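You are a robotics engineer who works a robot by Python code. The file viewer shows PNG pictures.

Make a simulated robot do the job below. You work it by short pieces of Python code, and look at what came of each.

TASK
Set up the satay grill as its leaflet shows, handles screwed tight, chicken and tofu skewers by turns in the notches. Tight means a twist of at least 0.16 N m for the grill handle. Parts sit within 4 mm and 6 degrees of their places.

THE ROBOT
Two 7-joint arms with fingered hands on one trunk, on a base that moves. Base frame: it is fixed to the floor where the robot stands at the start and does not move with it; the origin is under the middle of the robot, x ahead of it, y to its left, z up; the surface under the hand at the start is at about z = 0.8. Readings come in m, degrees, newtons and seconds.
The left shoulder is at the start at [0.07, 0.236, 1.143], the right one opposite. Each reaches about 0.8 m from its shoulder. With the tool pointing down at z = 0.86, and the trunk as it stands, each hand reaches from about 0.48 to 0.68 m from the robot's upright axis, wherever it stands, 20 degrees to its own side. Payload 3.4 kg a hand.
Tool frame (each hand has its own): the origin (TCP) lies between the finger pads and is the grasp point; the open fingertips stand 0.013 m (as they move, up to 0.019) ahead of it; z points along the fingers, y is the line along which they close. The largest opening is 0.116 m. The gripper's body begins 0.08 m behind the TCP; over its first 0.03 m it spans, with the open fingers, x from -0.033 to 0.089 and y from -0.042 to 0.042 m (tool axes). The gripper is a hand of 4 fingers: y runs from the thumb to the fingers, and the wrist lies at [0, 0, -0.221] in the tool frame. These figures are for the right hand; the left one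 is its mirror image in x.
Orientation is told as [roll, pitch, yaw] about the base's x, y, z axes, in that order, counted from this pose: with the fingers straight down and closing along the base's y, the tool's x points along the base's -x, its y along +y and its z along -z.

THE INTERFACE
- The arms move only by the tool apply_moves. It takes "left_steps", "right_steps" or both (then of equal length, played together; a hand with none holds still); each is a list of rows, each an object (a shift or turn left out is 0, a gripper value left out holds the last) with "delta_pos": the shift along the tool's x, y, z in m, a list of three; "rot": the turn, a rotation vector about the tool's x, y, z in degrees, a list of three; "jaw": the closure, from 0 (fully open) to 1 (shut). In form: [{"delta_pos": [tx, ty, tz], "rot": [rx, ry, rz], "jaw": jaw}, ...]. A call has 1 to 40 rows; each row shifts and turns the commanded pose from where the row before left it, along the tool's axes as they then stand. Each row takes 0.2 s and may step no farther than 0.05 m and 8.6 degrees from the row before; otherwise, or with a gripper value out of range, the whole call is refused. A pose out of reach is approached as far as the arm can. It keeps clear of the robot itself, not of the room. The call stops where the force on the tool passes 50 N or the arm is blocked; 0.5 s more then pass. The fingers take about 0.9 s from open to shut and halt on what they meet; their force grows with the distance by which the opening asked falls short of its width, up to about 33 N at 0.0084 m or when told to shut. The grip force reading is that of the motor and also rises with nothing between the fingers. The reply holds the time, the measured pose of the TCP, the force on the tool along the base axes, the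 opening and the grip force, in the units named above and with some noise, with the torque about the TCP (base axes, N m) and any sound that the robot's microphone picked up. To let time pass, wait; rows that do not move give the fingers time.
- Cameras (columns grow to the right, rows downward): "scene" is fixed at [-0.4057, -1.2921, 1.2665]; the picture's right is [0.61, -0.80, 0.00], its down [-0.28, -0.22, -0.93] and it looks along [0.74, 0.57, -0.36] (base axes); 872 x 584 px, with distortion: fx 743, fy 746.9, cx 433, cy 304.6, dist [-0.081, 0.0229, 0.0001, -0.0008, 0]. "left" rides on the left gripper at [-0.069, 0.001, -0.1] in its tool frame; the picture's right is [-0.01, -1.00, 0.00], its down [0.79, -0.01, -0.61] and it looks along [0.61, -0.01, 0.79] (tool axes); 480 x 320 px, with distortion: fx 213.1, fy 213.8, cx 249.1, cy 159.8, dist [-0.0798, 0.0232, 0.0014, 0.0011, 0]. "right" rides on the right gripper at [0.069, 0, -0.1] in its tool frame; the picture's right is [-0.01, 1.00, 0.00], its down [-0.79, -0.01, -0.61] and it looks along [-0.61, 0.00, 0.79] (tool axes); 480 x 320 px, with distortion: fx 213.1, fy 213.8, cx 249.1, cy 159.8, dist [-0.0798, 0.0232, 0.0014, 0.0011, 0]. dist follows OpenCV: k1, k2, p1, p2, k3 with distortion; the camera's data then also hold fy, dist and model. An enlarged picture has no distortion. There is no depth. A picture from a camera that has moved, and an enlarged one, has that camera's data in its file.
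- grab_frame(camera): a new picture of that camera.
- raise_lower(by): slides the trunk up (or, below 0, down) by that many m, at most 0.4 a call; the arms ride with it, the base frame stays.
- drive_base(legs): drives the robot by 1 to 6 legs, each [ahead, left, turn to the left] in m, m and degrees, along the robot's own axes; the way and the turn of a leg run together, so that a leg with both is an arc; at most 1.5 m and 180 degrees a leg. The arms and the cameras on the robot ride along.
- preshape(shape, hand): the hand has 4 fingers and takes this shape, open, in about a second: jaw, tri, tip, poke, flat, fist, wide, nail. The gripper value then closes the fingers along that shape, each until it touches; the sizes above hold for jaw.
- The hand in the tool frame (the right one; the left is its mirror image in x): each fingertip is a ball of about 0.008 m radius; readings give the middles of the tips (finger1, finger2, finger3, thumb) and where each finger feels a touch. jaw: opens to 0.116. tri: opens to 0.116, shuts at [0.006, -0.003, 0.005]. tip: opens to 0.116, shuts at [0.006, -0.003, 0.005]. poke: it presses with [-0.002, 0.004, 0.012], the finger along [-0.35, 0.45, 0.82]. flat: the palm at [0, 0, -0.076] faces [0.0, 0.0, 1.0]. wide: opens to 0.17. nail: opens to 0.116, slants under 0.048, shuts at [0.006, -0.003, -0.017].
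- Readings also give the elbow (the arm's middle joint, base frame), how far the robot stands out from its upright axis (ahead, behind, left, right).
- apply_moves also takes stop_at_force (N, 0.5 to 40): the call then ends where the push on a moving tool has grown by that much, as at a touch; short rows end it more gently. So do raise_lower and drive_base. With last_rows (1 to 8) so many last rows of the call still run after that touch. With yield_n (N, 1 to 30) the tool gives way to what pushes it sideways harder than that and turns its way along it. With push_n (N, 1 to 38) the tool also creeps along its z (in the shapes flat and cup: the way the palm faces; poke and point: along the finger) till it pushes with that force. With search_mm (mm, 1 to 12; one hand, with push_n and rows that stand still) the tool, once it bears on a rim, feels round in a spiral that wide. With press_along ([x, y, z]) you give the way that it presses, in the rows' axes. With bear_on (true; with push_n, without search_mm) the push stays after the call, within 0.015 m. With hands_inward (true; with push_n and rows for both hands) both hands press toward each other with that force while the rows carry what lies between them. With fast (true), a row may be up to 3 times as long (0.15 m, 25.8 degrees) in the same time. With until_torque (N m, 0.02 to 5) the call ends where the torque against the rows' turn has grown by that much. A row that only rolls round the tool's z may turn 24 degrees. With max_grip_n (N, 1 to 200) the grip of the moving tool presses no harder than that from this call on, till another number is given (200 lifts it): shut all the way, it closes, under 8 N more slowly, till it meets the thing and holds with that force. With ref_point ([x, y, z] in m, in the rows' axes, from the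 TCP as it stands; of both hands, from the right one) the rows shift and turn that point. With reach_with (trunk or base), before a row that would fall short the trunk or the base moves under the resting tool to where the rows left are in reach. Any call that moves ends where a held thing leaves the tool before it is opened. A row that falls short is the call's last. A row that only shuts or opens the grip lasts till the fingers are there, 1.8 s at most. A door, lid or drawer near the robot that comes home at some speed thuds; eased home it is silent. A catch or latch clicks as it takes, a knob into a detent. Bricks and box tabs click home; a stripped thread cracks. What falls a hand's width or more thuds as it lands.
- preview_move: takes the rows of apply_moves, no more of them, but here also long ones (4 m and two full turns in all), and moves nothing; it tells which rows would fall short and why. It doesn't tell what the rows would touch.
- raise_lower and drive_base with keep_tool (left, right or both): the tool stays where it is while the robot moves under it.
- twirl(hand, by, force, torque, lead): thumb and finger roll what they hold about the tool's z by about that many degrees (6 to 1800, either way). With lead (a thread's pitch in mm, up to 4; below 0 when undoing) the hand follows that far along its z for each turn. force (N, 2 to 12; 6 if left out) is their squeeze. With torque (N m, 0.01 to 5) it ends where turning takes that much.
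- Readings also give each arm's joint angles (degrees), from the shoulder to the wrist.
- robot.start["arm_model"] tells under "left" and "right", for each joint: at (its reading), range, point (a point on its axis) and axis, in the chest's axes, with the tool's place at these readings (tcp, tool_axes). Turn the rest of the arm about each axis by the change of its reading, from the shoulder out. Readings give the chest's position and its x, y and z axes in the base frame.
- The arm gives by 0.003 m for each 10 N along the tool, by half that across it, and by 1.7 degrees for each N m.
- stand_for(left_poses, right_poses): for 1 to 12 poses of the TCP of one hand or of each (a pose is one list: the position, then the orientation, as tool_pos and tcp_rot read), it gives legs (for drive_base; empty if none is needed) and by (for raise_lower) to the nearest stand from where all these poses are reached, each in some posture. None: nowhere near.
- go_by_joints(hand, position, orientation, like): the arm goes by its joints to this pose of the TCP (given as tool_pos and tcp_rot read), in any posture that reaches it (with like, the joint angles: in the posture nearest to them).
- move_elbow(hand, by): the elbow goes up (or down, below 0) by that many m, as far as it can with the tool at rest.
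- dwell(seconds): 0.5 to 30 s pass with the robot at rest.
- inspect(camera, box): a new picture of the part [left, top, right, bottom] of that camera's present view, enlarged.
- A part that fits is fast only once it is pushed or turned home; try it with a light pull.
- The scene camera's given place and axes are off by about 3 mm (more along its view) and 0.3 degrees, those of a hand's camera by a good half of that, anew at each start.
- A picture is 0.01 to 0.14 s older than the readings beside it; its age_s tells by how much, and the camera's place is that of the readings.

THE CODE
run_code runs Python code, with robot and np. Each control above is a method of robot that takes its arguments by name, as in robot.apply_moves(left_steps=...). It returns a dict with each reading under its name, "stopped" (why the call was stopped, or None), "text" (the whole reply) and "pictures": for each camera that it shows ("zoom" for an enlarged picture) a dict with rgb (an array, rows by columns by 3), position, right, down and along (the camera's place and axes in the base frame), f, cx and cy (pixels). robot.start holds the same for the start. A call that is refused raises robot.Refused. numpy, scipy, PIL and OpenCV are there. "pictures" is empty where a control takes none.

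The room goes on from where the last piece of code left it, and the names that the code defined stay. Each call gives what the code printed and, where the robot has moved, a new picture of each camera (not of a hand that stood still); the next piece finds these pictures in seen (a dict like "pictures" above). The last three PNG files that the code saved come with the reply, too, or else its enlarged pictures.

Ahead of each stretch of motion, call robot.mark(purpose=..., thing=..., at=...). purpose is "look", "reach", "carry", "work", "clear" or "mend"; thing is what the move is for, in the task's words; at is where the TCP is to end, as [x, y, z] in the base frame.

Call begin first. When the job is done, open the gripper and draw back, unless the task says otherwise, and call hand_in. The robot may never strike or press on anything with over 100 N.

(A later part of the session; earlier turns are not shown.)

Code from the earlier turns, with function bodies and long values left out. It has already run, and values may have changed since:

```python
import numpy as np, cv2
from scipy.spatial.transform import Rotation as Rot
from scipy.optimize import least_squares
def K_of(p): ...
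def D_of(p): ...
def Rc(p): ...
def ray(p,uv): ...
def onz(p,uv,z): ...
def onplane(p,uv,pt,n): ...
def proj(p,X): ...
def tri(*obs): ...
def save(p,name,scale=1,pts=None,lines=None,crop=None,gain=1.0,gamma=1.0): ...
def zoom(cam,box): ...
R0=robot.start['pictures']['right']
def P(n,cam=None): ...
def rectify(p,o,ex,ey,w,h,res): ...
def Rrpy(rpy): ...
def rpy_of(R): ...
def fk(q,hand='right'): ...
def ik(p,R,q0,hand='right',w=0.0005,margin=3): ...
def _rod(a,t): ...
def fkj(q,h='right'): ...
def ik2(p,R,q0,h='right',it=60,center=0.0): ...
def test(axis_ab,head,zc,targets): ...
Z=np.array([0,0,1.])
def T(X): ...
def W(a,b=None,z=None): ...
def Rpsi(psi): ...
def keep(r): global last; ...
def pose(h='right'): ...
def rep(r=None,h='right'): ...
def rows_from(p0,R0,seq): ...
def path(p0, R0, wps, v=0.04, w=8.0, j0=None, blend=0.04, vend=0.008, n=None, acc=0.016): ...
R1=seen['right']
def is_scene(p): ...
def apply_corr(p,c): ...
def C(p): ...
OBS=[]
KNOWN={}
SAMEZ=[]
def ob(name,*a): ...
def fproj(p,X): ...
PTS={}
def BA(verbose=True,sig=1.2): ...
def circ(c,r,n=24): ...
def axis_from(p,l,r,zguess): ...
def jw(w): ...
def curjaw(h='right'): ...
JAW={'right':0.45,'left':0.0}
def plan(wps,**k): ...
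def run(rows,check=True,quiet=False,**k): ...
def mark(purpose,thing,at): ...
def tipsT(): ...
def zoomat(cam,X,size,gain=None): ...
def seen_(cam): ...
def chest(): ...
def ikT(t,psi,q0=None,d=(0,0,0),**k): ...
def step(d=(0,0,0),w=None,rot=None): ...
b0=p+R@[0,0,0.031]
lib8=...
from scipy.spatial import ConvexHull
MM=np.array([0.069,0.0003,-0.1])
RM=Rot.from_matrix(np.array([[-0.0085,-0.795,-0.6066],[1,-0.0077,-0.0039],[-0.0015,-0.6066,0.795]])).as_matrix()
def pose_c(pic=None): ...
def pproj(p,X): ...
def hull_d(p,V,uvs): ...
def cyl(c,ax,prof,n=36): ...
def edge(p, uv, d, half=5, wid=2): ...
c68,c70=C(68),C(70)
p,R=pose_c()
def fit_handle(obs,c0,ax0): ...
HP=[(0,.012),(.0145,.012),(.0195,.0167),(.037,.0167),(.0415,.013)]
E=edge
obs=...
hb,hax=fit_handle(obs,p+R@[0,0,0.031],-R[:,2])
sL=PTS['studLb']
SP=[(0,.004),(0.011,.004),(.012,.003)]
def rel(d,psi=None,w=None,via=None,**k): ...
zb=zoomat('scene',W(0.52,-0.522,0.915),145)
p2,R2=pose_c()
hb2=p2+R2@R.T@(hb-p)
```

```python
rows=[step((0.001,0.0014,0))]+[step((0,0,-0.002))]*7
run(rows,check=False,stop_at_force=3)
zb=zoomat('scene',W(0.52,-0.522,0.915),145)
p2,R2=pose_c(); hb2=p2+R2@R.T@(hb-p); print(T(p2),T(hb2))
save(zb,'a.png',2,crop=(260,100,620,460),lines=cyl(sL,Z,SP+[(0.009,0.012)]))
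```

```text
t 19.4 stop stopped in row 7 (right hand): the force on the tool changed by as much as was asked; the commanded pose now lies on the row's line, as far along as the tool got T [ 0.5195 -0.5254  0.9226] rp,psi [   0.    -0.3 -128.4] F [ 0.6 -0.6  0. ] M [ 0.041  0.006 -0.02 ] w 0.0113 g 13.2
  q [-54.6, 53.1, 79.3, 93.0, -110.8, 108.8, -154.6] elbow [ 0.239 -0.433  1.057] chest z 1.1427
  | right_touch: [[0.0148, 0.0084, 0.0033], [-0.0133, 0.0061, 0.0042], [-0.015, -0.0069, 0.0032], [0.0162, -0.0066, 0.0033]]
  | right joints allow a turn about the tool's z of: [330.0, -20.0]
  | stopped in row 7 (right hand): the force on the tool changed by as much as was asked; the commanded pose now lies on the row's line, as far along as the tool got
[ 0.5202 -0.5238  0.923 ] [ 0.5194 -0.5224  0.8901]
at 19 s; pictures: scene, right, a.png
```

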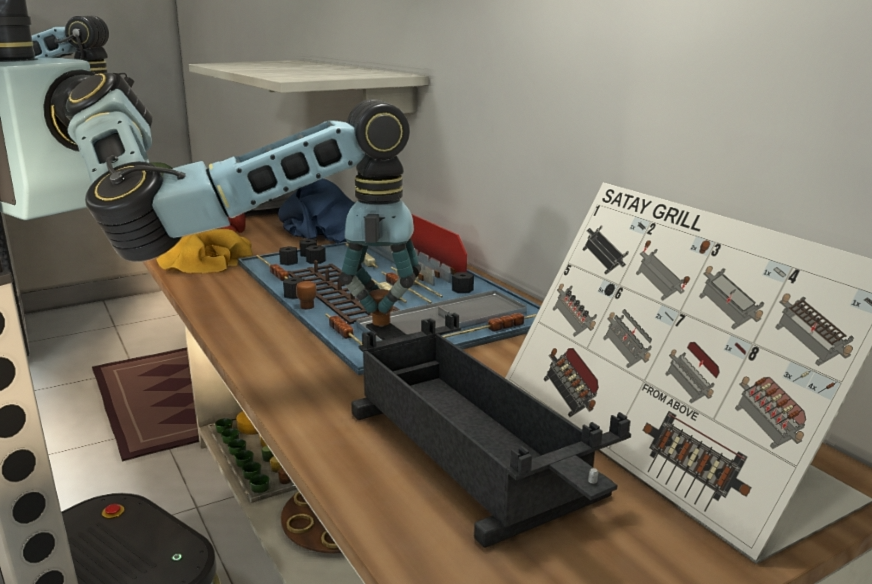

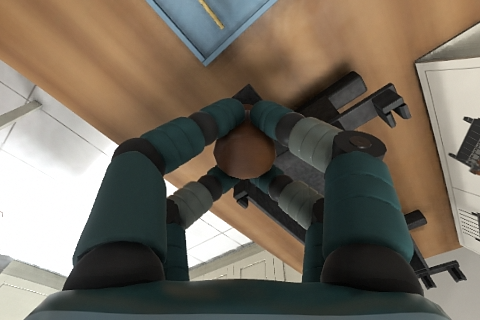

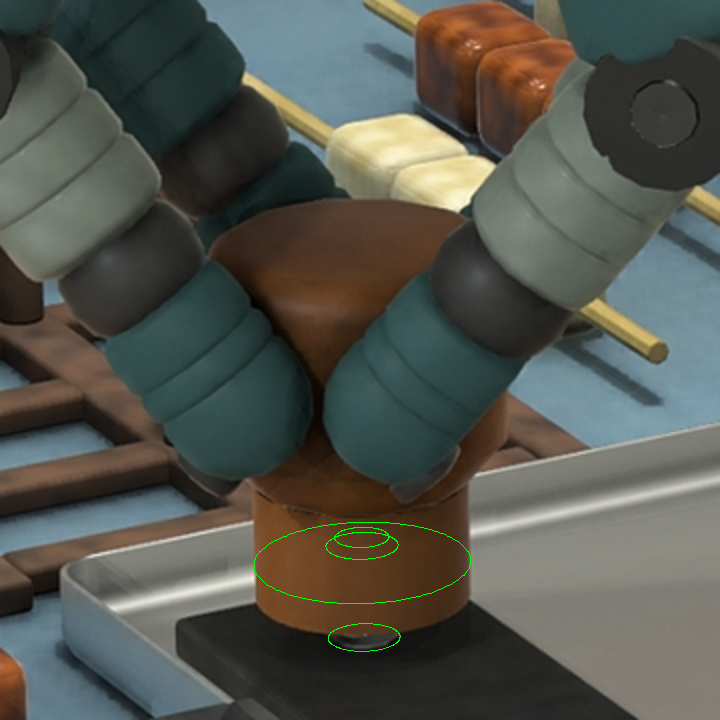

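```python
mark('work','grill handle',(0.5195,-0.5254,0.92))
rows=[{'rot':[0,0,12]}]+[{'rot':[0,0,23.5]}]*12+[{'rot':[0,0,12]}]
run(rows,check=False,push_n=3,until_torque=0.15,max_grip_n=18)
zb=zoomat('scene',W(0.52,-0.522,0.915),145)
p2,R2=pose_c(); print(T(p2))
save(zb,'a.png',2,crop=(260,100,620,460),lines=cyl(sL,Z,[(0,0.012),(0.005,0.012)]))
```

```text
t 22.8 stop None T [ 0.5214 -0.5243  0.9223] rp,psi [  0.   -0.2 -74.3] F [0.8 0.4 4. ] M [0.009 0.004 0.02 ] w 0.0113 g 17.9
  q [-38.9, 50.8, 75.2, 92.9, -121.9, 116.4, 146.9] elbow [ 0.264 -0.415  1.02 ] chest z 1.1429
  | right_touch: [[0.0153, 0.009, 0.0035], [-0.0145, 0.0063, 0.0041], [-0.0144, -0.0081, 0.003], [0.0164, -0.0067, 0.0039]]
  | right joints allow a turn about the tool's z of: [20.0, -320.0]
[ 0.5202 -0.5238  0.9206]
at 23 s; pictures: scene, right, a.png
```

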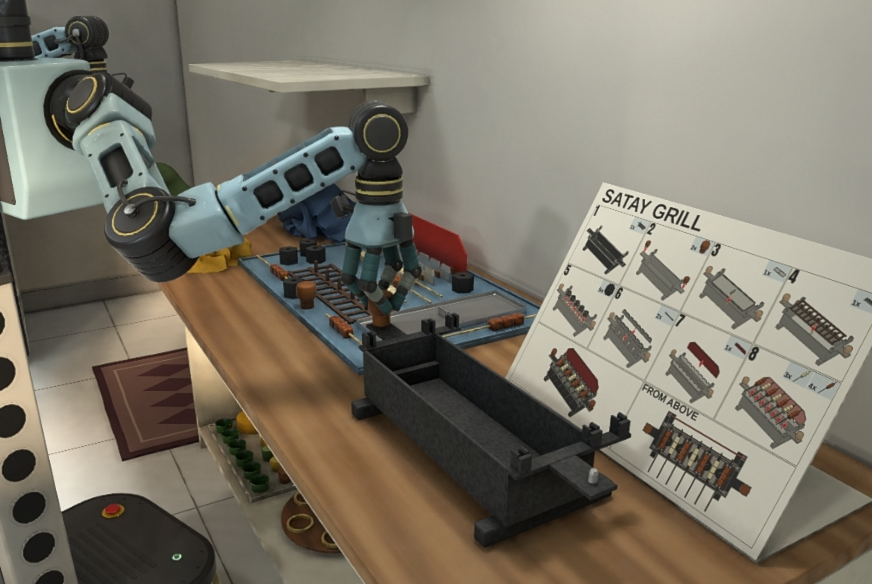

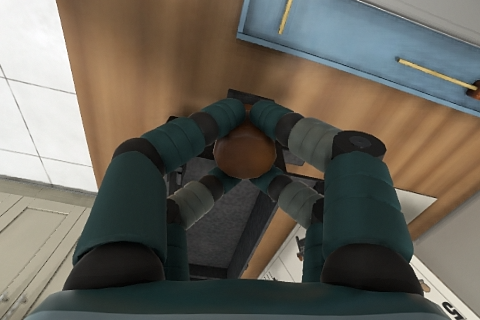

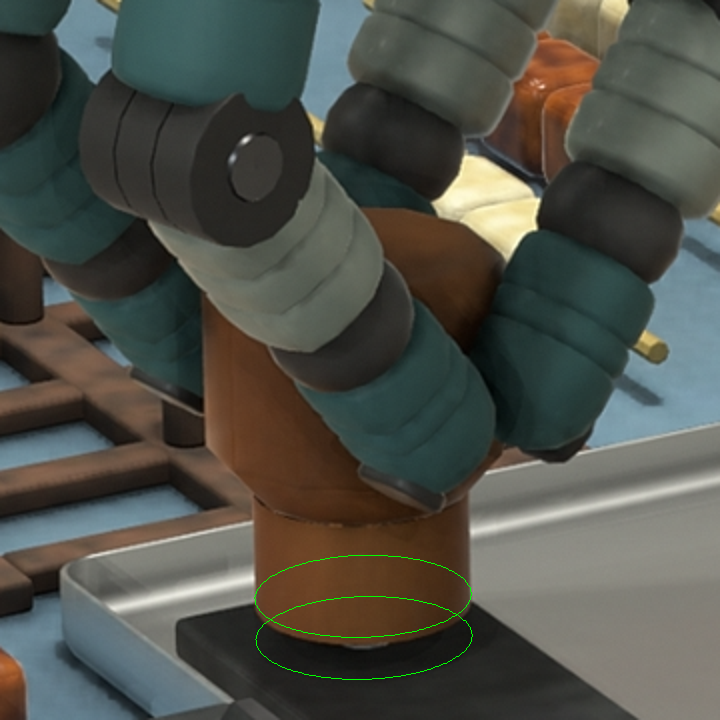

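```python
def regrip(deg=306):
    n=int(np.ceil((deg-24)/23.6))
    rows=[{'jaw':jw(0.03)},{'rot':[0,0,-12]}]+[{'rot':[0,0,-(deg-24)/n]}]*n+[{'rot':[0,0,-12]},{'jaw':1.0}]
    return run(rows,check=False,quiet=True)
def turn(deg=306,rate=23.6,tq=0.15,push=2):
    n=int(np.ceil((deg-rate)/rate))
    rows=[{'rot':[0,0,rate/2]}]+[{'rot':[0,0,(deg-rate)/n]}]*n+[{'rot':[0,0,rate/2]}]
    return run(rows,check=False,push_n=push,until_torque=tq)
def hgap(s):
    zb=zoomat('scene',s+[0,0,0.02],145)
    dirn=-np.array(zb['along'])*[1,1,0];dirn/=np.linalg.norm(dirn)
    u=pproj(zb,s+dirn*0.012)[0]
    save(zb,'a.png',3,crop=(int(u[0])-130,int(u[1])-200,int(u[0])+130,int(u[1])+40),lines=cyl(s,Z,[(0,0.012)]))
    return zb
regrip(); rep()
r=turn()
hgap(sL);
```

```text
t 28.2 stop None T [ 0.5202 -0.5238  0.9183] rp,psi [  -0.1    0.  -128.3] F [0.1 1.9 0.1] M [-0.052  0.022 -0.02 ] w 0.009 g 12.2
  q [-59.5, 53.5, 80.4, 92.9, -107.5, 105.9, -153.7] elbow [ 0.236 -0.436  1.068] chest z 1.1425
  | right_touch: [[0.014, 0.009, 0.0044], [-0.014, 0.0081, 0.005], [-0.0139, -0.0074, 0.0045], [0.0147, -0.008, 0.0047]]
  | right joints allow a turn about the tool's z of: [330.0, -20.0]
t 31.5 stop None T [ 0.5208 -0.5229  0.917 ] rp,psi [  0.   -0.2 -74.3] F [-0.9  2.3  2.5] M [-0.089  0.006  0.04 ] w 0.0101 g 18.4
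  q [-38.1, 50.3, 74.8, 92.9, -122.5, 116.5, 146.6] elbow [ 0.263 -0.416  1.017] chest z 1.1411
  | right_touch: [[0.0146, 0.0081, 0.0032], [-0.0152, 0.0078, 0.004], [-0.0148, -0.008, 0.0045], [0.0162, -0.0056, 0.0032]]
  | right joints allow a turn about the tool's z of: [20.0, -320.0]
at 32 s; pictures: scene, right, a.png
```

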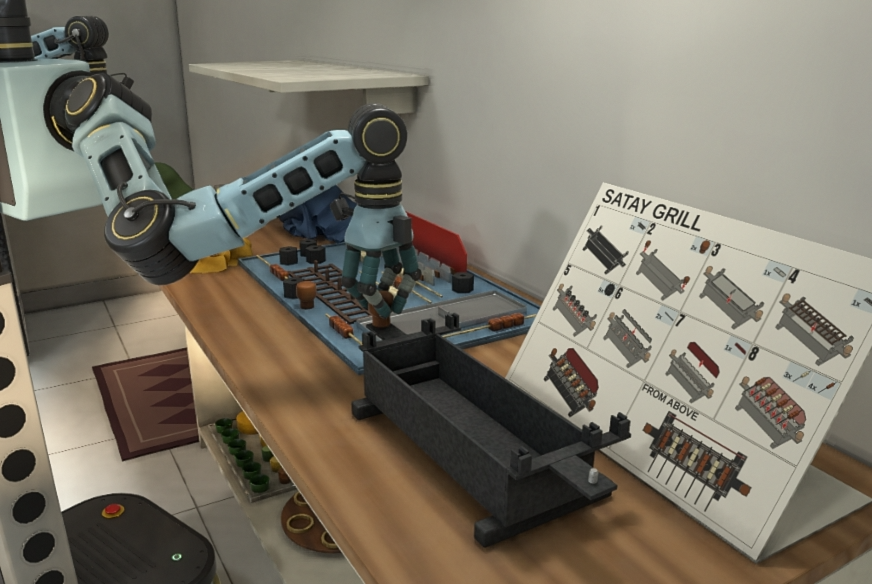

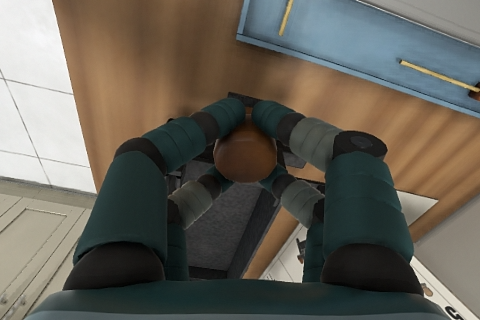

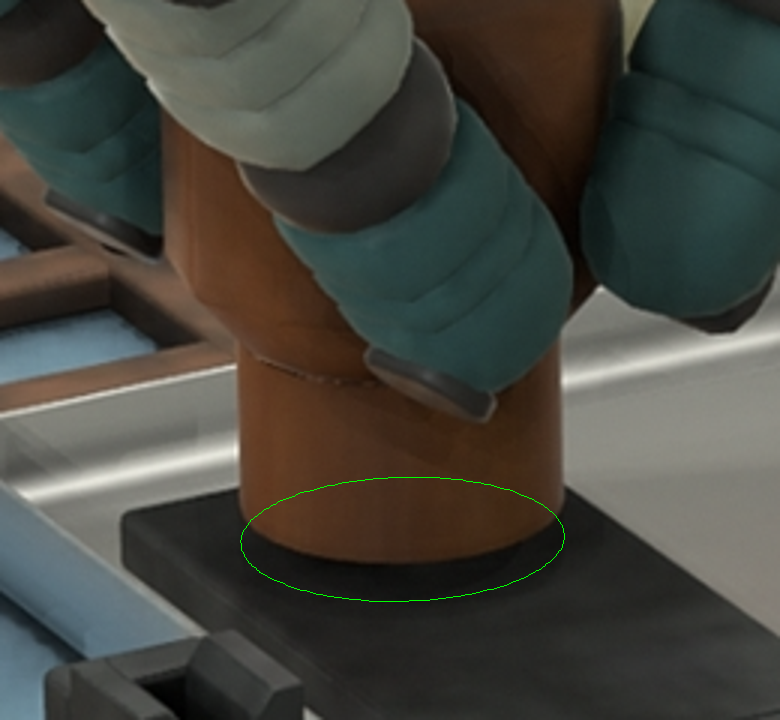

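```python
def regrip(deg=306,d=(0,0,0.002)):
    n=int(np.ceil((deg-20)/23.9))
    s=step(d); s['rot']=[0,0,-8]
    rows=[{'jaw':jw(0.03)},s]+[{'rot':[0,0,-(deg-20)/n]}]*n+[{'rot':[0,0,-12]},{'jaw':1.0}]
    return run(rows,check=False,quiet=True)
regrip(d=(0.0002,0.0004,0.003)); rep()
r=turn()
hgap(sL);
```

```text
t 37.4 stop None T [ 0.5204 -0.5229  0.9182] rp,psi [   0.2   -0.2 -128.4] F [0.3 2.3 0.1] M [-0.039  0.016  0.   ] w 0.0102 g 12.6
  q [-59.0, 53.4, 80.3, 93.2, -107.9, 106.2, -153.6] elbow [ 0.237 -0.436  1.064] chest z 1.1399
  | right_touch: [[0.0135, 0.007, 0.004], [-0.0143, 0.009, 0.0044], [-0.0141, -0.0099, 0.0036], [0.0155, -0.0051, 0.0023]]
  | right joints allow a turn about the tool's z of: [330.0, -20.0]
t 40.8 stop None T [ 0.5223 -0.5227  0.9175] rp,psi [  0.3  -0.2 -74.6] F [-1.4  2.3  1.4] M [-0.043  0.025  0.03 ] w 0.0092 g 18.1
  q [-38.6, 50.4, 75.1, 93.3, -122.1, 116.4, 147.3] elbow [ 0.262 -0.418  1.016] chest z 1.1407
  | right_touch: [[0.0149, 0.0059, 0.0031], [-0.0152, 0.0078, 0.0044], [-0.0144, -0.0107, 0.0034], [0.0165, -0.0036, 0.0021]]
  | right joints allow a turn about the tool's z of: [20.0, -320.0]
at 41 s; pictures: scene, a.png
```

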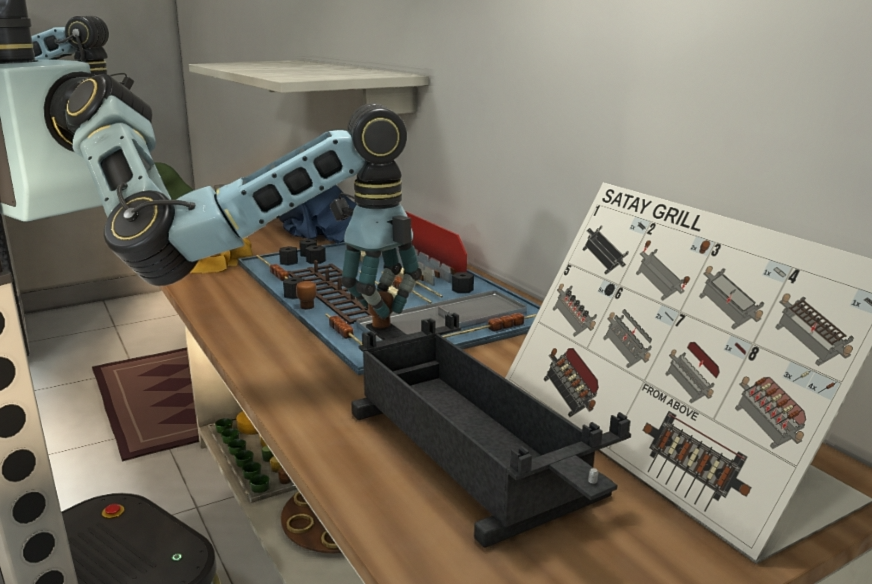

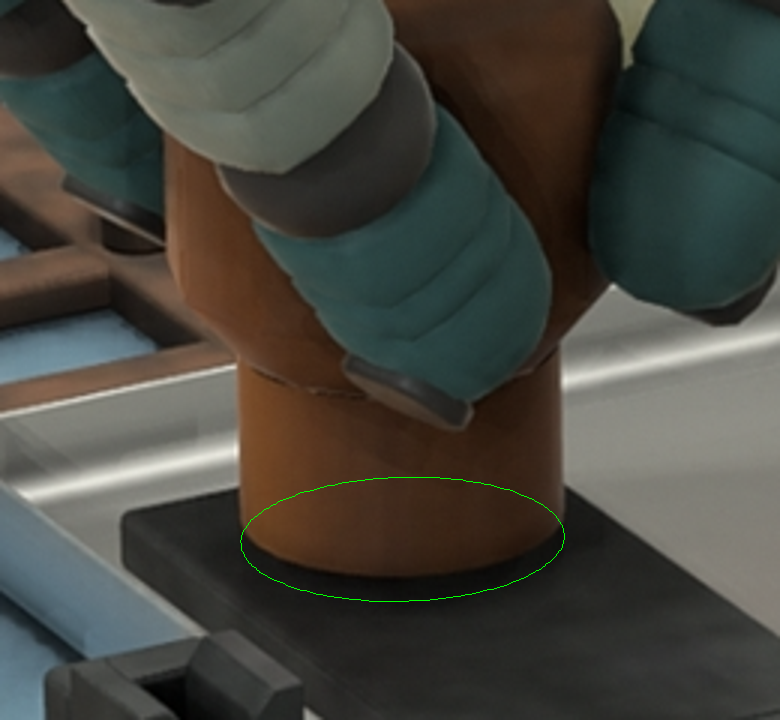

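```python
regrip(d=(-0.0003,0.001,0.002)); rep()
r=turn(rate=17,tq=0.12)
hgap(sL);
```

```text
t 46.2 stop None T [ 0.52   -0.5234  0.9155] rp,psi [  -0.1   -0.2 -128.3] F [0.2 0.2 0.8] M [-0.025  0.033  0.06 ] w 0.0102 g 15.6
  q [-59.7, 53.4, 80.4, 93.2, -107.5, 105.9, -153.5] elbow [ 0.235 -0.436  1.062] chest z 1.1397
  | right_touch: [[0.0135, 0.0093, 0.0047], [-0.0139, 0.0077, 0.0044], [-0.0135, -0.0082, 0.0041], [0.0151, -0.0079, 0.0042]]
  | right joints allow a turn about the tool's z of: [330.0, -20.0]
t 50.6 stop None T [ 0.5203 -0.5228  0.9143] rp,psi [  0.1  -0.2 -74.1] F [-0.  -2.1  1.4] M [-0.119 -0.027  0.06 ] w 0.0104 g 18.4
  q [-38.8, 50.4, 75.0, 93.3, -121.9, 116.2, 146.8] elbow [ 0.261 -0.418  1.015] chest z 1.1398
  | right_touch: [[0.0144, 0.0077, 0.0028], [-0.0144, 0.008, 0.0042], [-0.0146, -0.0079, 0.0044], [0.0163, -0.0063, 0.0026]]
  | right joints allow a turn about the tool's z of: [20.0, -320.0]
at 51 s; pictures: scene, a.png
```

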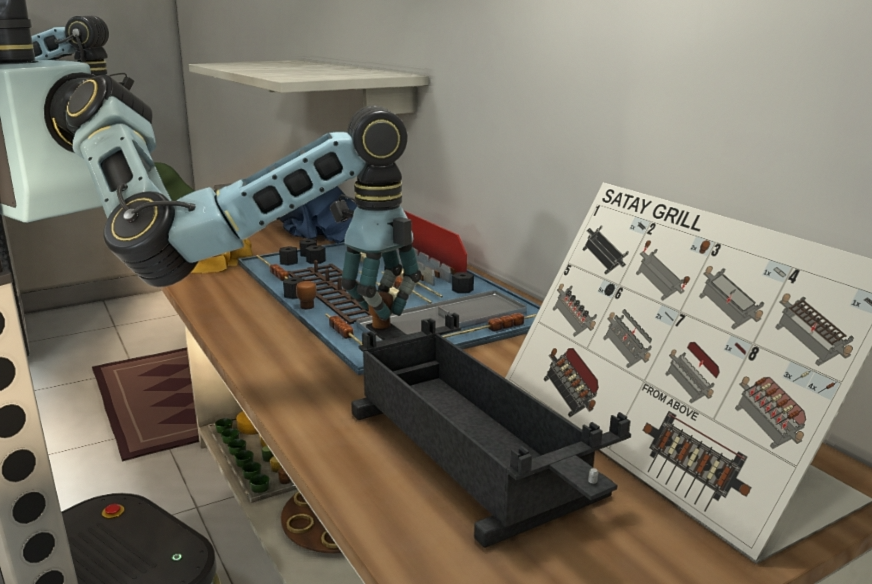

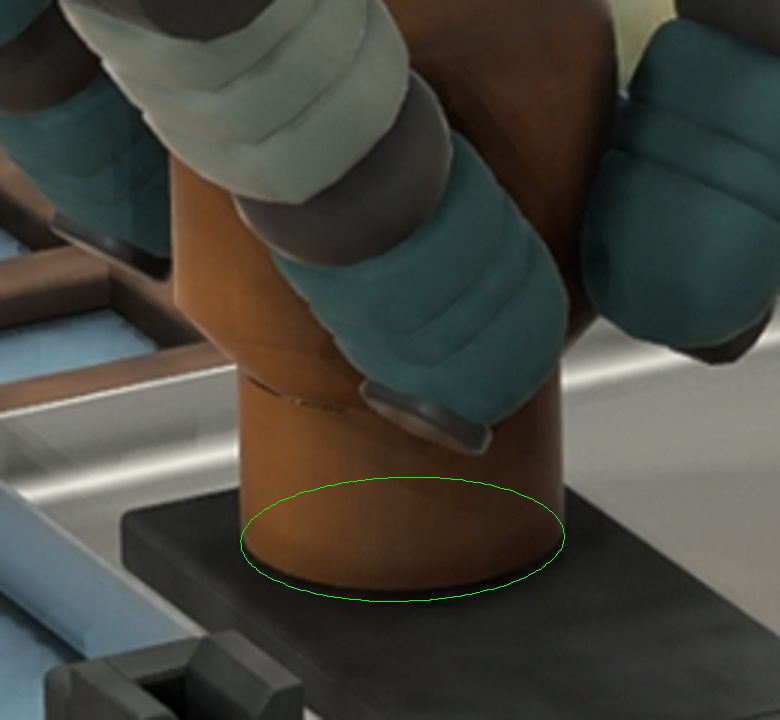

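```python
regrip(d=(0,-0.0002,0.004)); rep()
rows=[{'rot':[0,0,8]}]+[{'rot':[0,0,16]}]*10+[{'rot':[0,0,10]}]*2+[{'rot':[0,0,6]}]*20
r=run(rows,check=False,push_n=2,until_torque=0.15)
hgap(sL);
```

```text
t 56.1 stop None T [ 0.5204 -0.5231  0.9164] rp,psi [   0.2   -0.3 -128.3] F [1.1 0.1 0.4] M [-0.045  0.003  0.   ] w 0.0089 g 12.8
  q [-58.9, 53.3, 80.2, 93.4, -108.1, 106.1, -153.6] elbow [ 0.236 -0.436  1.061] chest z 1.1399
  | right_touch: [[0.0135, 0.0066, 0.004], [-0.0138, 0.0092, 0.0038], [-0.0142, -0.0103, 0.0043], [0.0151, -0.0054, 0.0027]]
  | right joints allow a turn about the tool's z of: [330.0, -20.0]
t 60.0 stop stopped in row 17 (right hand): the torque grew by the amount asked; the commanded pose is now the measured one T [ 0.5192 -0.5227  0.9153] rp,psi [ 0.4 -0.1 29.2] F [-3.   0.3  0.9] M [ 0.021 -0.024 -0.13 ] w 0.009 g 17.7
  q [-39.9, 50.7, 75.4, 92.6, -120.8, 116.0, 43.6] elbow [ 0.259 -0.418  1.019] chest z 1.1405
  | right_touch: [[0.0144, 0.007, 0.0027], [-0.0148, 0.0084, 0.0031], [-0.0148, -0.0099, 0.0029], [0.016, -0.004, 0.0021]]
  | right joints allow a turn about the tool's z of: [120.0, -220.0]
  | stopped in row 17 (right hand): the torque grew by the amount asked; the commanded pose is now the measured one
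at 60 s; pictures: scene, right, a.png
```

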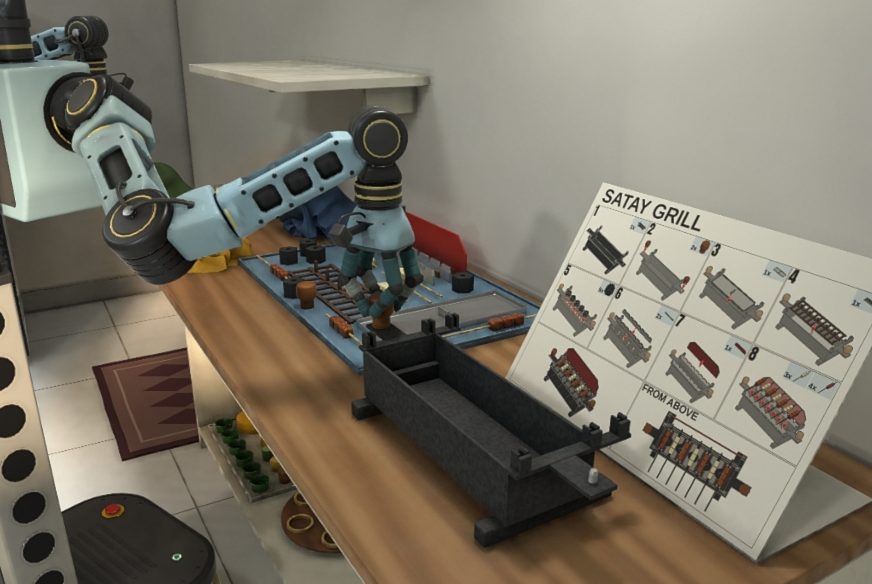

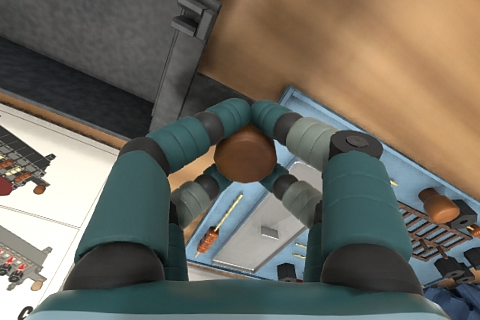

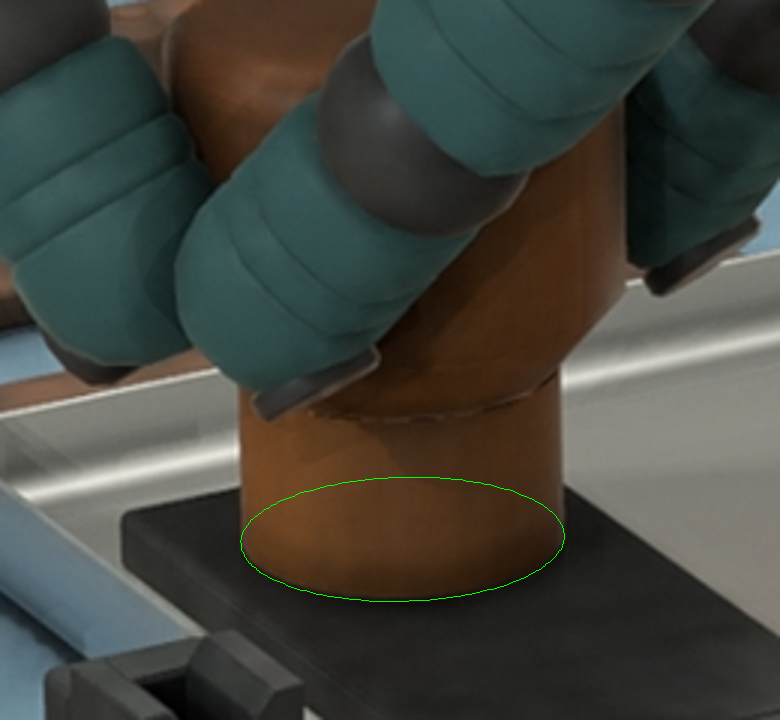

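```python
def tq_step(d):
    r=run([{'rot':[0,0,d]},{},{}],check=False,quiet=True)
    print('psi',round((r['right_tcp_rot'][2]+22.5),1),'M',r['right_ft_torque'],'F',r['right_contact_force'],'g',r['right_gripper_force'],[l for l in r['text'].splitlines() if 'mean' in l or 'sound' in l or 'heard' in l])
    return r
r=tq_step(1.0); print(r['text'])
```

```text
psi 28.3 M [0.02, -0.04, -0.05] F [-2.7, 1.5, 0.6] g 18.1 ['left_mean force: [0.14, 0.19, 0.0]', 'right_mean force: [-1.63, 1.72, 0.19]']
clock: 60.7
left_tool_pos: [0.4291, 0.248, 1.0293]
left_tcp_rot: [0.1, 0.1, -0.1]
left_contact_force: [0.6, -0.6, -0.2]
left_mean force: [0.14, 0.19, 0.0]
left_ft_torque: [0.01, 0.02, 0.04]
left_grip_width: 0.116
left_gripper_force: 0.0
left_shape: jaw
left_fingertips: [[-0.0188, 0.0662, 0.0053], [0.0185, 0.0658, 0.0051], [0.0186, -0.0654, 0.0056], [-0.0188, -0.066, 0.0044]]
left_joint angles: [97.5, 78.8, -73.4, 133.7, -71.9, 106.1, -32.3]
left_elbow: [0.2504, 0.4763, 1.161]
right_tool_pos: [0.2796, -0.6817, 0.9153]
right_tcp_rot: [0.6, -0.2, 5.8]
right_contact_force: [-2.7, 1.5, 0.6]
right_mean force: [-1.63, 1.72, 0.19]
right_ft_torque: [0.02, -0.04, -0.05]
right_grip_width: 0.009
right_gripper_force: 18.1
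right_shape: tip
right_fingertips: [[0.0189, 0.0087, 0.0035], [-0.0193, 0.0114, 0.0034], [-0.0194, -0.0114, 0.0042], [0.0193, -0.0052, 0.0019]]
right_touch: [[0.0142, 0.0069, 0.0032], [-0.0157, 0.0081, 0.0032], [-0.015, -0.0103, 0.0041], [0.0165, -0.0042, 0.0021]]
right_joint angles: [-41.0, 50.9, 75.6, 92.6, -119.8, 115.4, 44.8]
right_elbow: [0.0784, -0.4898, 1.0194]
right joints allow a turn about the tool's z of: [120.0, -220.0]
trunk travel left (down, up): [-0.646, 0.294]
robot x, y, heading: [0.1022, -0.0222, -0.1]
stands out: [0.422, 0.263, 0.565, 0.715]
chest position: [0.103, -0.0209, 1.1408]
chest axes: [[1.0, -0.0014, -0.0004], [0.0014, 1.0, 0.0005], [0.0004, -0.0005, 1.0]]
at 61 s; pictures: scene
```

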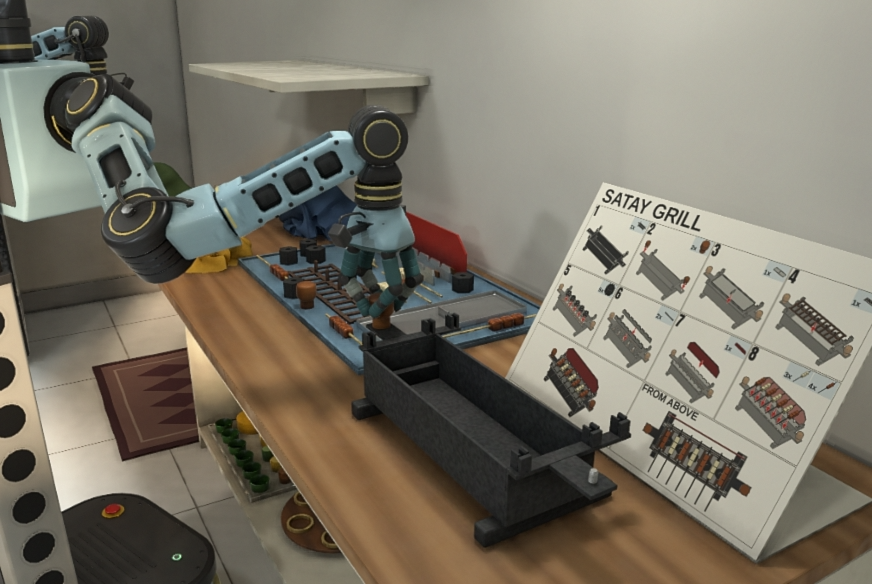

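```python
for i in range(10):
    r=tq_step(2.5 if i==0 else 2.0)
    if r['right_ft_torque'][2]>=0.23: break
```

```text
psi 26.2 M [-0.02, -0.05, 0.2] F [-3.8, -0.1, -0.1] g 17.9 ['left_mean force: [0.05, -0.21, -0.27]', 'right_mean force: [-3.31, 0.54, 0.25]']
psi 24.4 M [-0.03, -0.05, 0.21] F [-4.7, 0.2, 0.2] g 18.6 ['left_mean force: [-0.03, 0.29, -0.01]', 'right_mean force: [-2.98, -0.34, 0.03]']
psi 22.3 M [0.01, -0.09, 0.25] F [-3.7, 1.7, -0.2] g 17.7 ['left_mean force: [0.19, -0.08, -0.11]', 'right_mean force: [-3.55, 0.72, 0.47]']
at 63 s; pictures: scene, right
```

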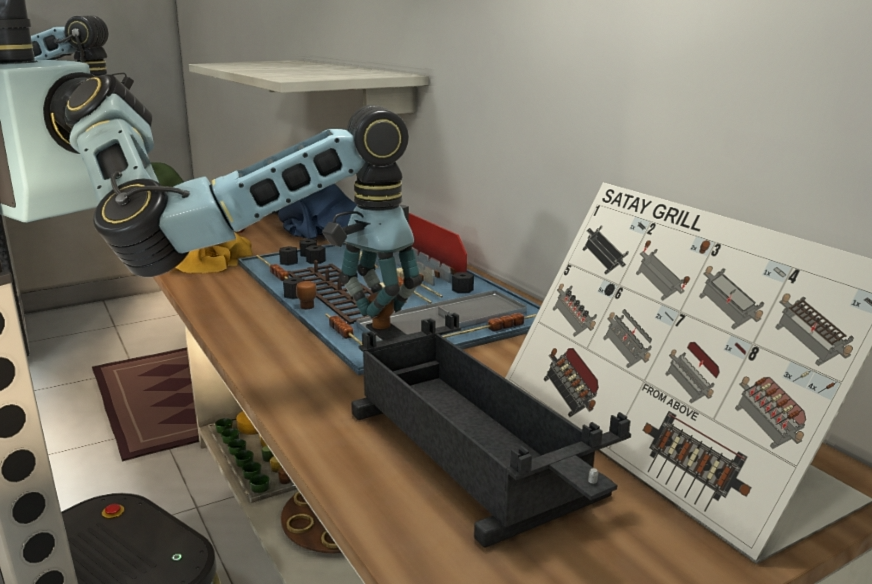

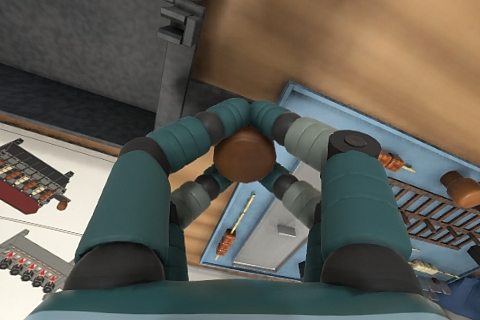

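```python
zA=zoom('right',[190,185,330,280]); zB=zoom('right',[100,0,250,100]); zC=zoom('right',[370,140,480,300])
p,R=pose(); pc,Rc_=pose_c(); print(T(pc-p))
print(ikT((0.527,-0.221,0.842),90,center=0.2))
```

```text
[ 0.0003 -0.0001  0.0006]
([-42.0, 64.0, 35.0, 132.0, -111.0, 95.0, 47.0], 0.0, 12.0, array([ 0.301, -0.425,  1.045]))
at 63 s; pictures: 119_zoom.png, 120_zoom.png, 121_zoom.png
```

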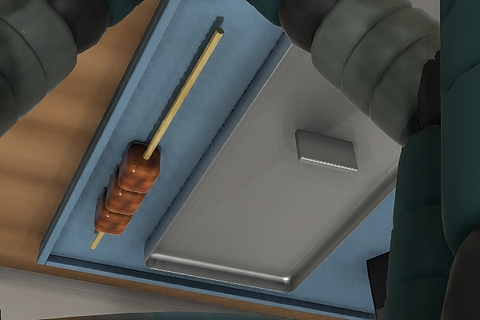

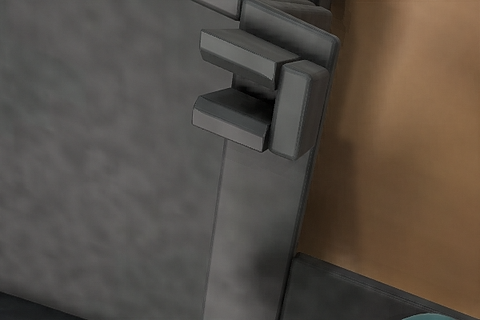

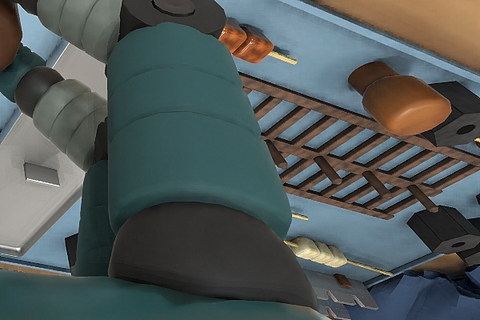

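```python
def pose_r(): return np.array(last['right_tool_pos']),Rrpy(last['right_tcp_rot'])
def pose(h='right'):
    if h!='right': return np.array(last[h+'_tool_pos']),Rrpy(last[h+'_tcp_rot'])
    p1,R1_=pose_r();p2,R2_=pose_c()
    return (p1+p2)/2,Rot.from_matrix(np.array([R1_,R2_])).mean().as_matrix()
hA,e=tri((C(43),(370,310)),(C(14),(116,107)),(C(121),(419,110)));print(T(hA),e)
t=T(pose()[0])
mark('clear','grill handle',(t[0],t[1],0.96))
JAW['right']=jw(0.036)
rows=[{'jaw':jw(0.036)}]+plan([((t[0],t[1],0.965),22,0.036),((0.527,-0.36,0.96),60,0.036),((0.5268,-0.2215,0.915),90,0.036),((0.5268,-0.2215,0.8425),90,0.036)],blend=0.03)
pv=robot.preview_move(right_steps=rows);print(len(rows),pv['text'])
```

```text
[ 0.5258 -0.2207  0.8486] [2.38, 0.52, 2.49]
16 every row is in reach
right fingertips at the last pose, as now bent (base frame): [[0.389, -0.423, 0.838], [0.401, -0.387, 0.838], [0.422, -0.395, 0.837], [0.401, -0.429, 0.839]]
at 63 s; pictures: scene
```

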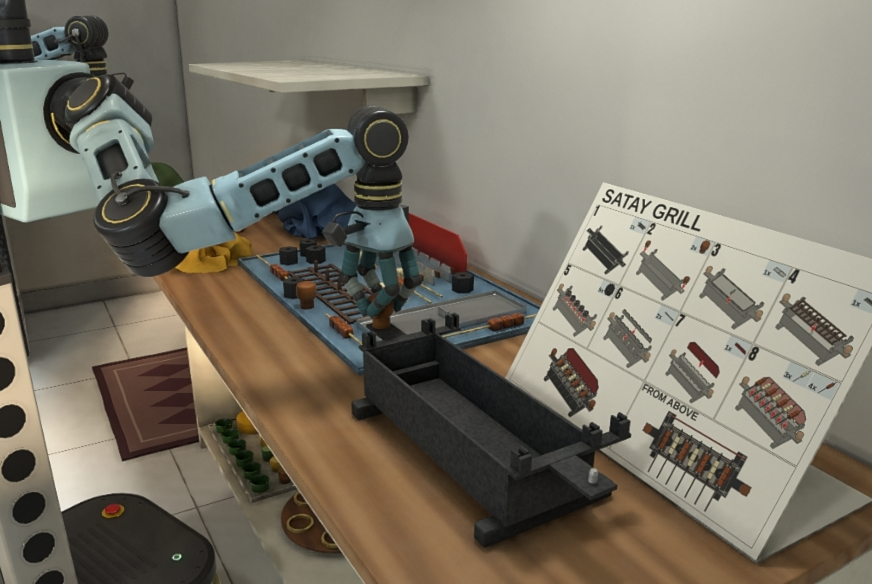

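```python
run([{'jaw':jw(0.036)}]+rel((0,0,0.04),v=0.025,vend=0.012),check=False,quiet=True)
mark('reach','grill handle',(0.5265,-0.2215,0.8425))
rows=plan([((0.527,-0.36,0.955),60),((0.5265,-0.2215,0.915),90),((0.5265,-0.2215,0.8425),90)],blend=0.035)
run(rows); print(T(pose()[0]))
za=zoomat('right',W(0.527,-0.221,0.84),200); zb=zoomat('scene',W(0.527,-0.221,0.85),145)
```

```text
t 68.1 stop None T [ 0.5272 -0.2218  0.8435] rp,psi [ 0.1  0.1 89.7] F [ 0.2 -0.9 -1.1] M [-0.039  0.016  0.01 ] w 0.0361 g 0.1
  q [-48.3, 66.4, 39.0, 132.8, -109.2, 92.3, 48.7] elbow [ 0.305 -0.431  1.063] chest z 1.1407
  | right joints allow a turn about the tool's z of: [130.0, -220.0]
[ 0.5273 -0.221   0.8431]
at 68 s; pictures: scene, right, 135_zoom.png, 137_zoom.png
```

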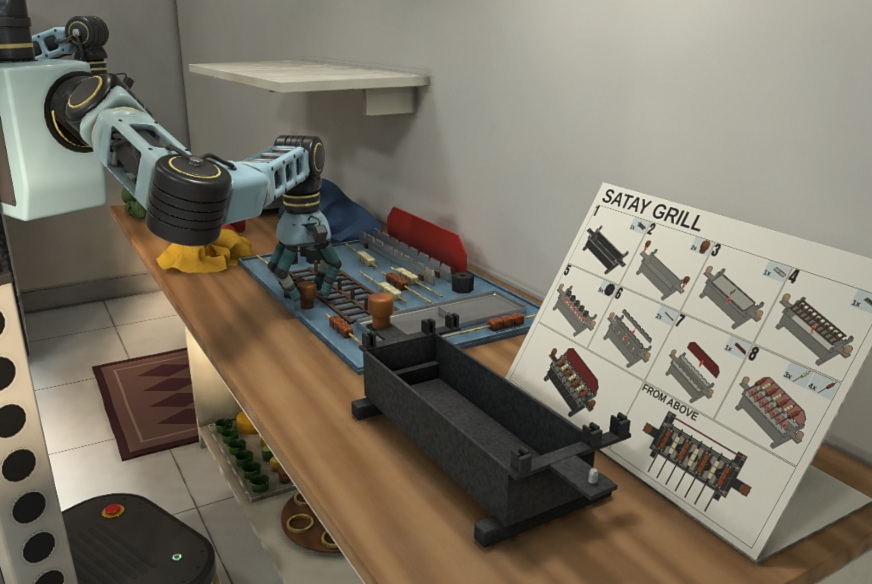

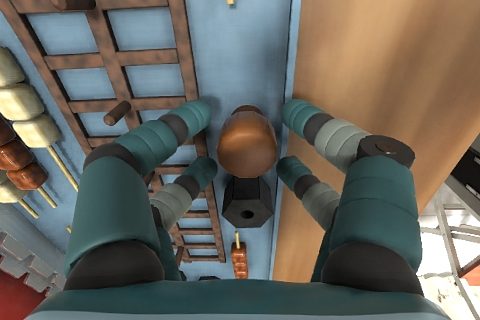

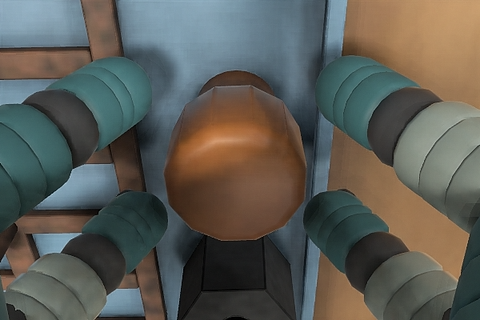

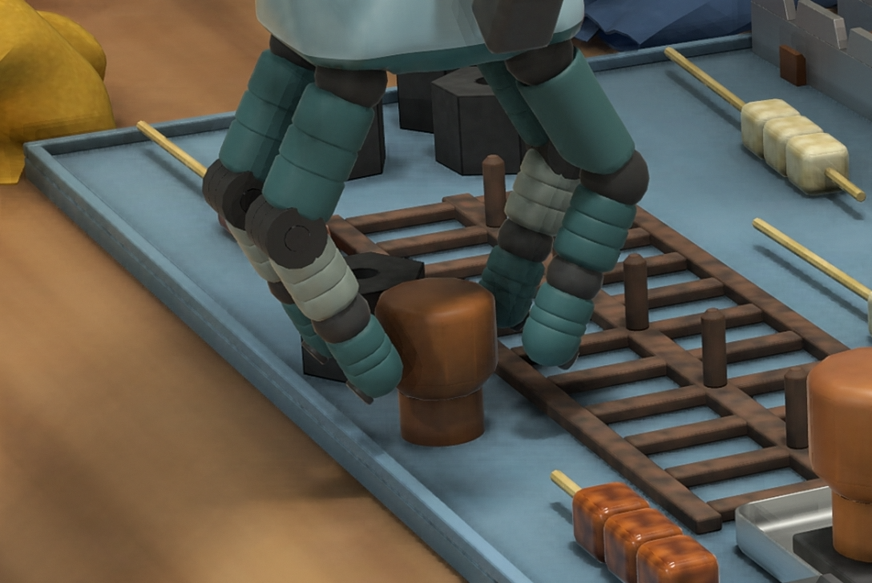

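```python
zg=zoom('right',[20,0,220,140])
run([step((-0.0004,0.0004,0),0.028),{'jaw':1.0},{}],check=False,max_grip_n=14)
mark('carry','grill handle',(0.523,-0.939,0.925))
rows=plan([((0.527,-0.23,0.93),90),((0.525,-0.38,0.995),140),((0.525,-0.53,0.995),190),((0.524,-0.60,0.975),218)],blend=0.05)
run(rows)
```

```text
t 70.8 stop None T [ 0.5271 -0.2199  0.8418] rp,psi [ 0.1  0.1 89.7] F [-0.6 -0.1  0. ] M [-0.018 -0.008 -0.02 ] w 0.0113 g 14.0
  q [-48.2, 66.6, 38.9, 133.0, -109.2, 92.2, 49.0] elbow [ 0.305 -0.434  1.061] chest z 1.1407
  | right_touch: [[0.015, 0.0094, 0.0045], [-0.0138, 0.0065, 0.0045], [-0.0146, -0.0056, 0.0046], [0.015, -0.0078, 0.0029]]
  | right joints allow a turn about the tool's z of: [130.0, -220.0]
t 76.4 stop None T [ 0.5263 -0.6014  0.9731] rp,psi [  -0.1    0.3 -142. ] F [ 0.9 -0.7 -0.2] M [ 0.004 -0.009  0.01 ] w 0.0109 g 13.5
  q [-56.4, 65.0, 90.2, 68.7, -115.4, 112.5, -157.0] elbow [ 0.283 -0.442  1.089] chest z 1.1387
  | right_touch: [[0.0146, 0.0087, 0.0041], [-0.0146, 0.0057, 0.0025], [-0.0158, -0.0063, 0.0038], [0.015, -0.0093, 0.0033]]
  | right joints allow a turn about the tool's z of: [330.0, -10.0]
at 76 s; pictures: scene, right, 139_zoom.png
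```

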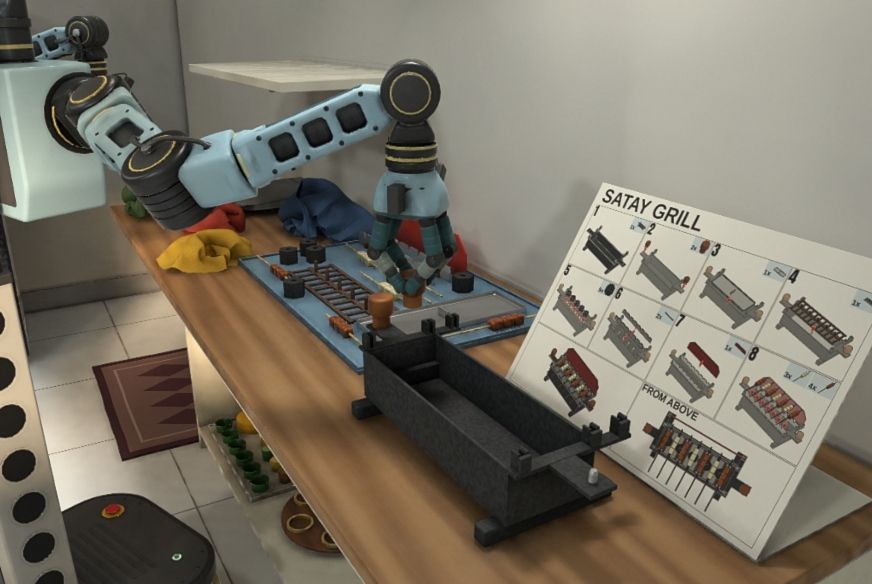

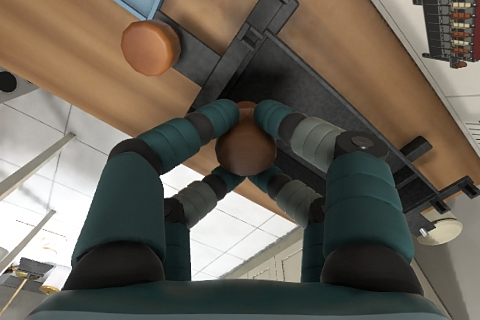

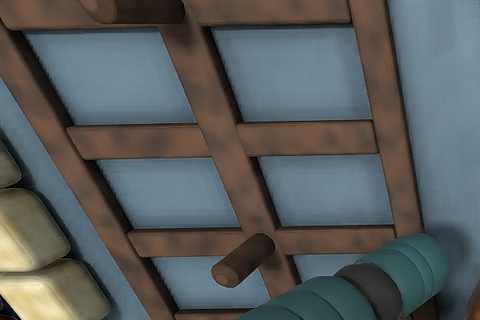

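```python
zA=zoom('right',[170,0,330,107]); zB=zoom('right',[380,150,480,250])
d=W(-0.003,-0.338,0); h=np.radians(last['robot x, y, heading'][2])
leg=[float(d[0]*np.cos(h)+d[1]*np.sin(h)),float(-d[0]*np.sin(h)+d[1]*np.cos(h)),0]
r=keep(robot.drive_base(legs=[leg])); rep(); print(r['robot x, y, heading'])
zb=zoomat('scene',W(0.523,-0.939,0.925),145)
```

```text
t 79.5 stop None T [ 0.5195 -0.934   0.9748] rp,psi [  -0.2    0.3 -141.7] F [ 0.7 -0.6 -0.2] M [ 0.008 -0.018 -0.03 ] w 0.0112 g 14.4
  q [-56.4, 65.0, 90.4, 68.8, -115.4, 112.7, -157.0] elbow [ 0.283 -0.775  1.089] chest z 1.1394
  | right_touch: [[0.0144, 0.0087, 0.0029], [-0.0139, 0.0055, 0.002], [-0.0151, -0.0057, 0.0038], [0.0145, -0.0085, 0.0027]]
[-0.0328, -0.324, 0.3]
at 79 s; pictures: scene, right, left, 146_zoom.png, 147_zoom.png, 150_zoom.png
```

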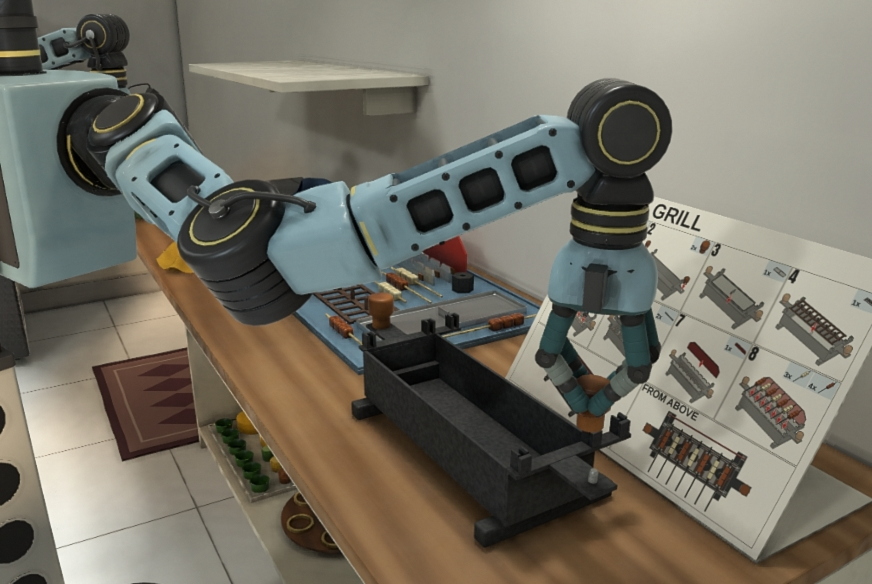

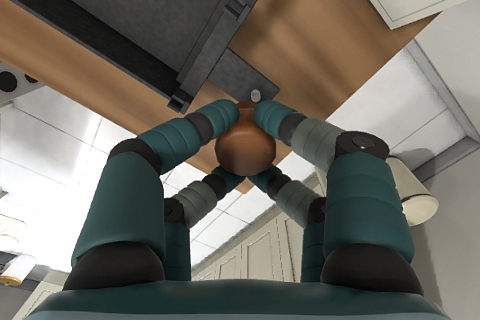

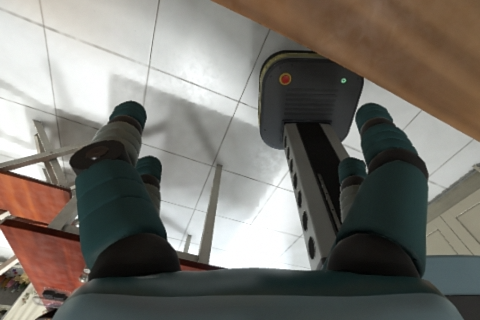

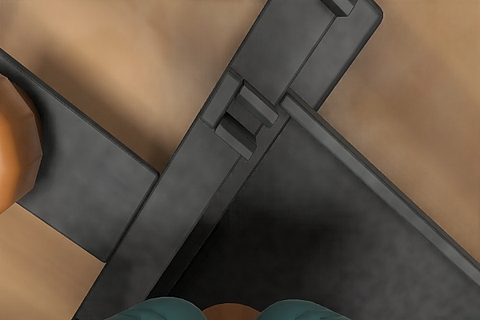

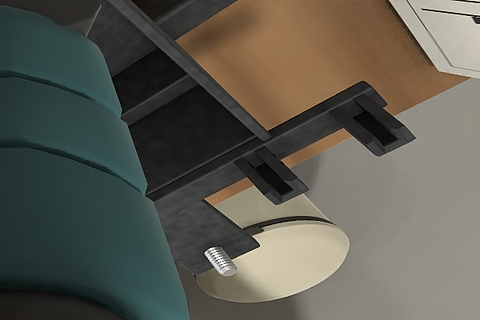

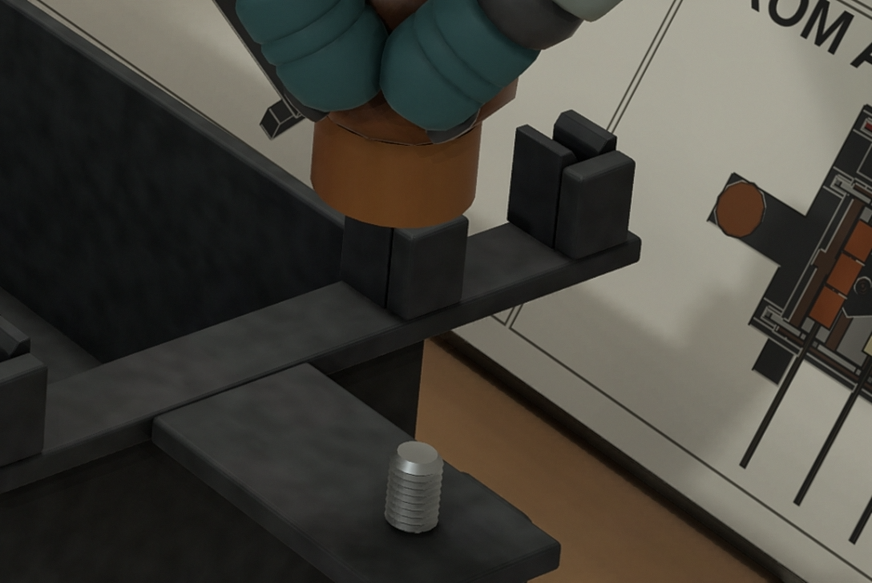

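```python
za=zoomat('right',W(0.523,-0.939,0.905),100); zA=zoom('right',[130,0,290,120]); 
print(za['n'])
```

```text
153
at 79 s; pictures: 153_zoom.png, 154_zoom.png
```

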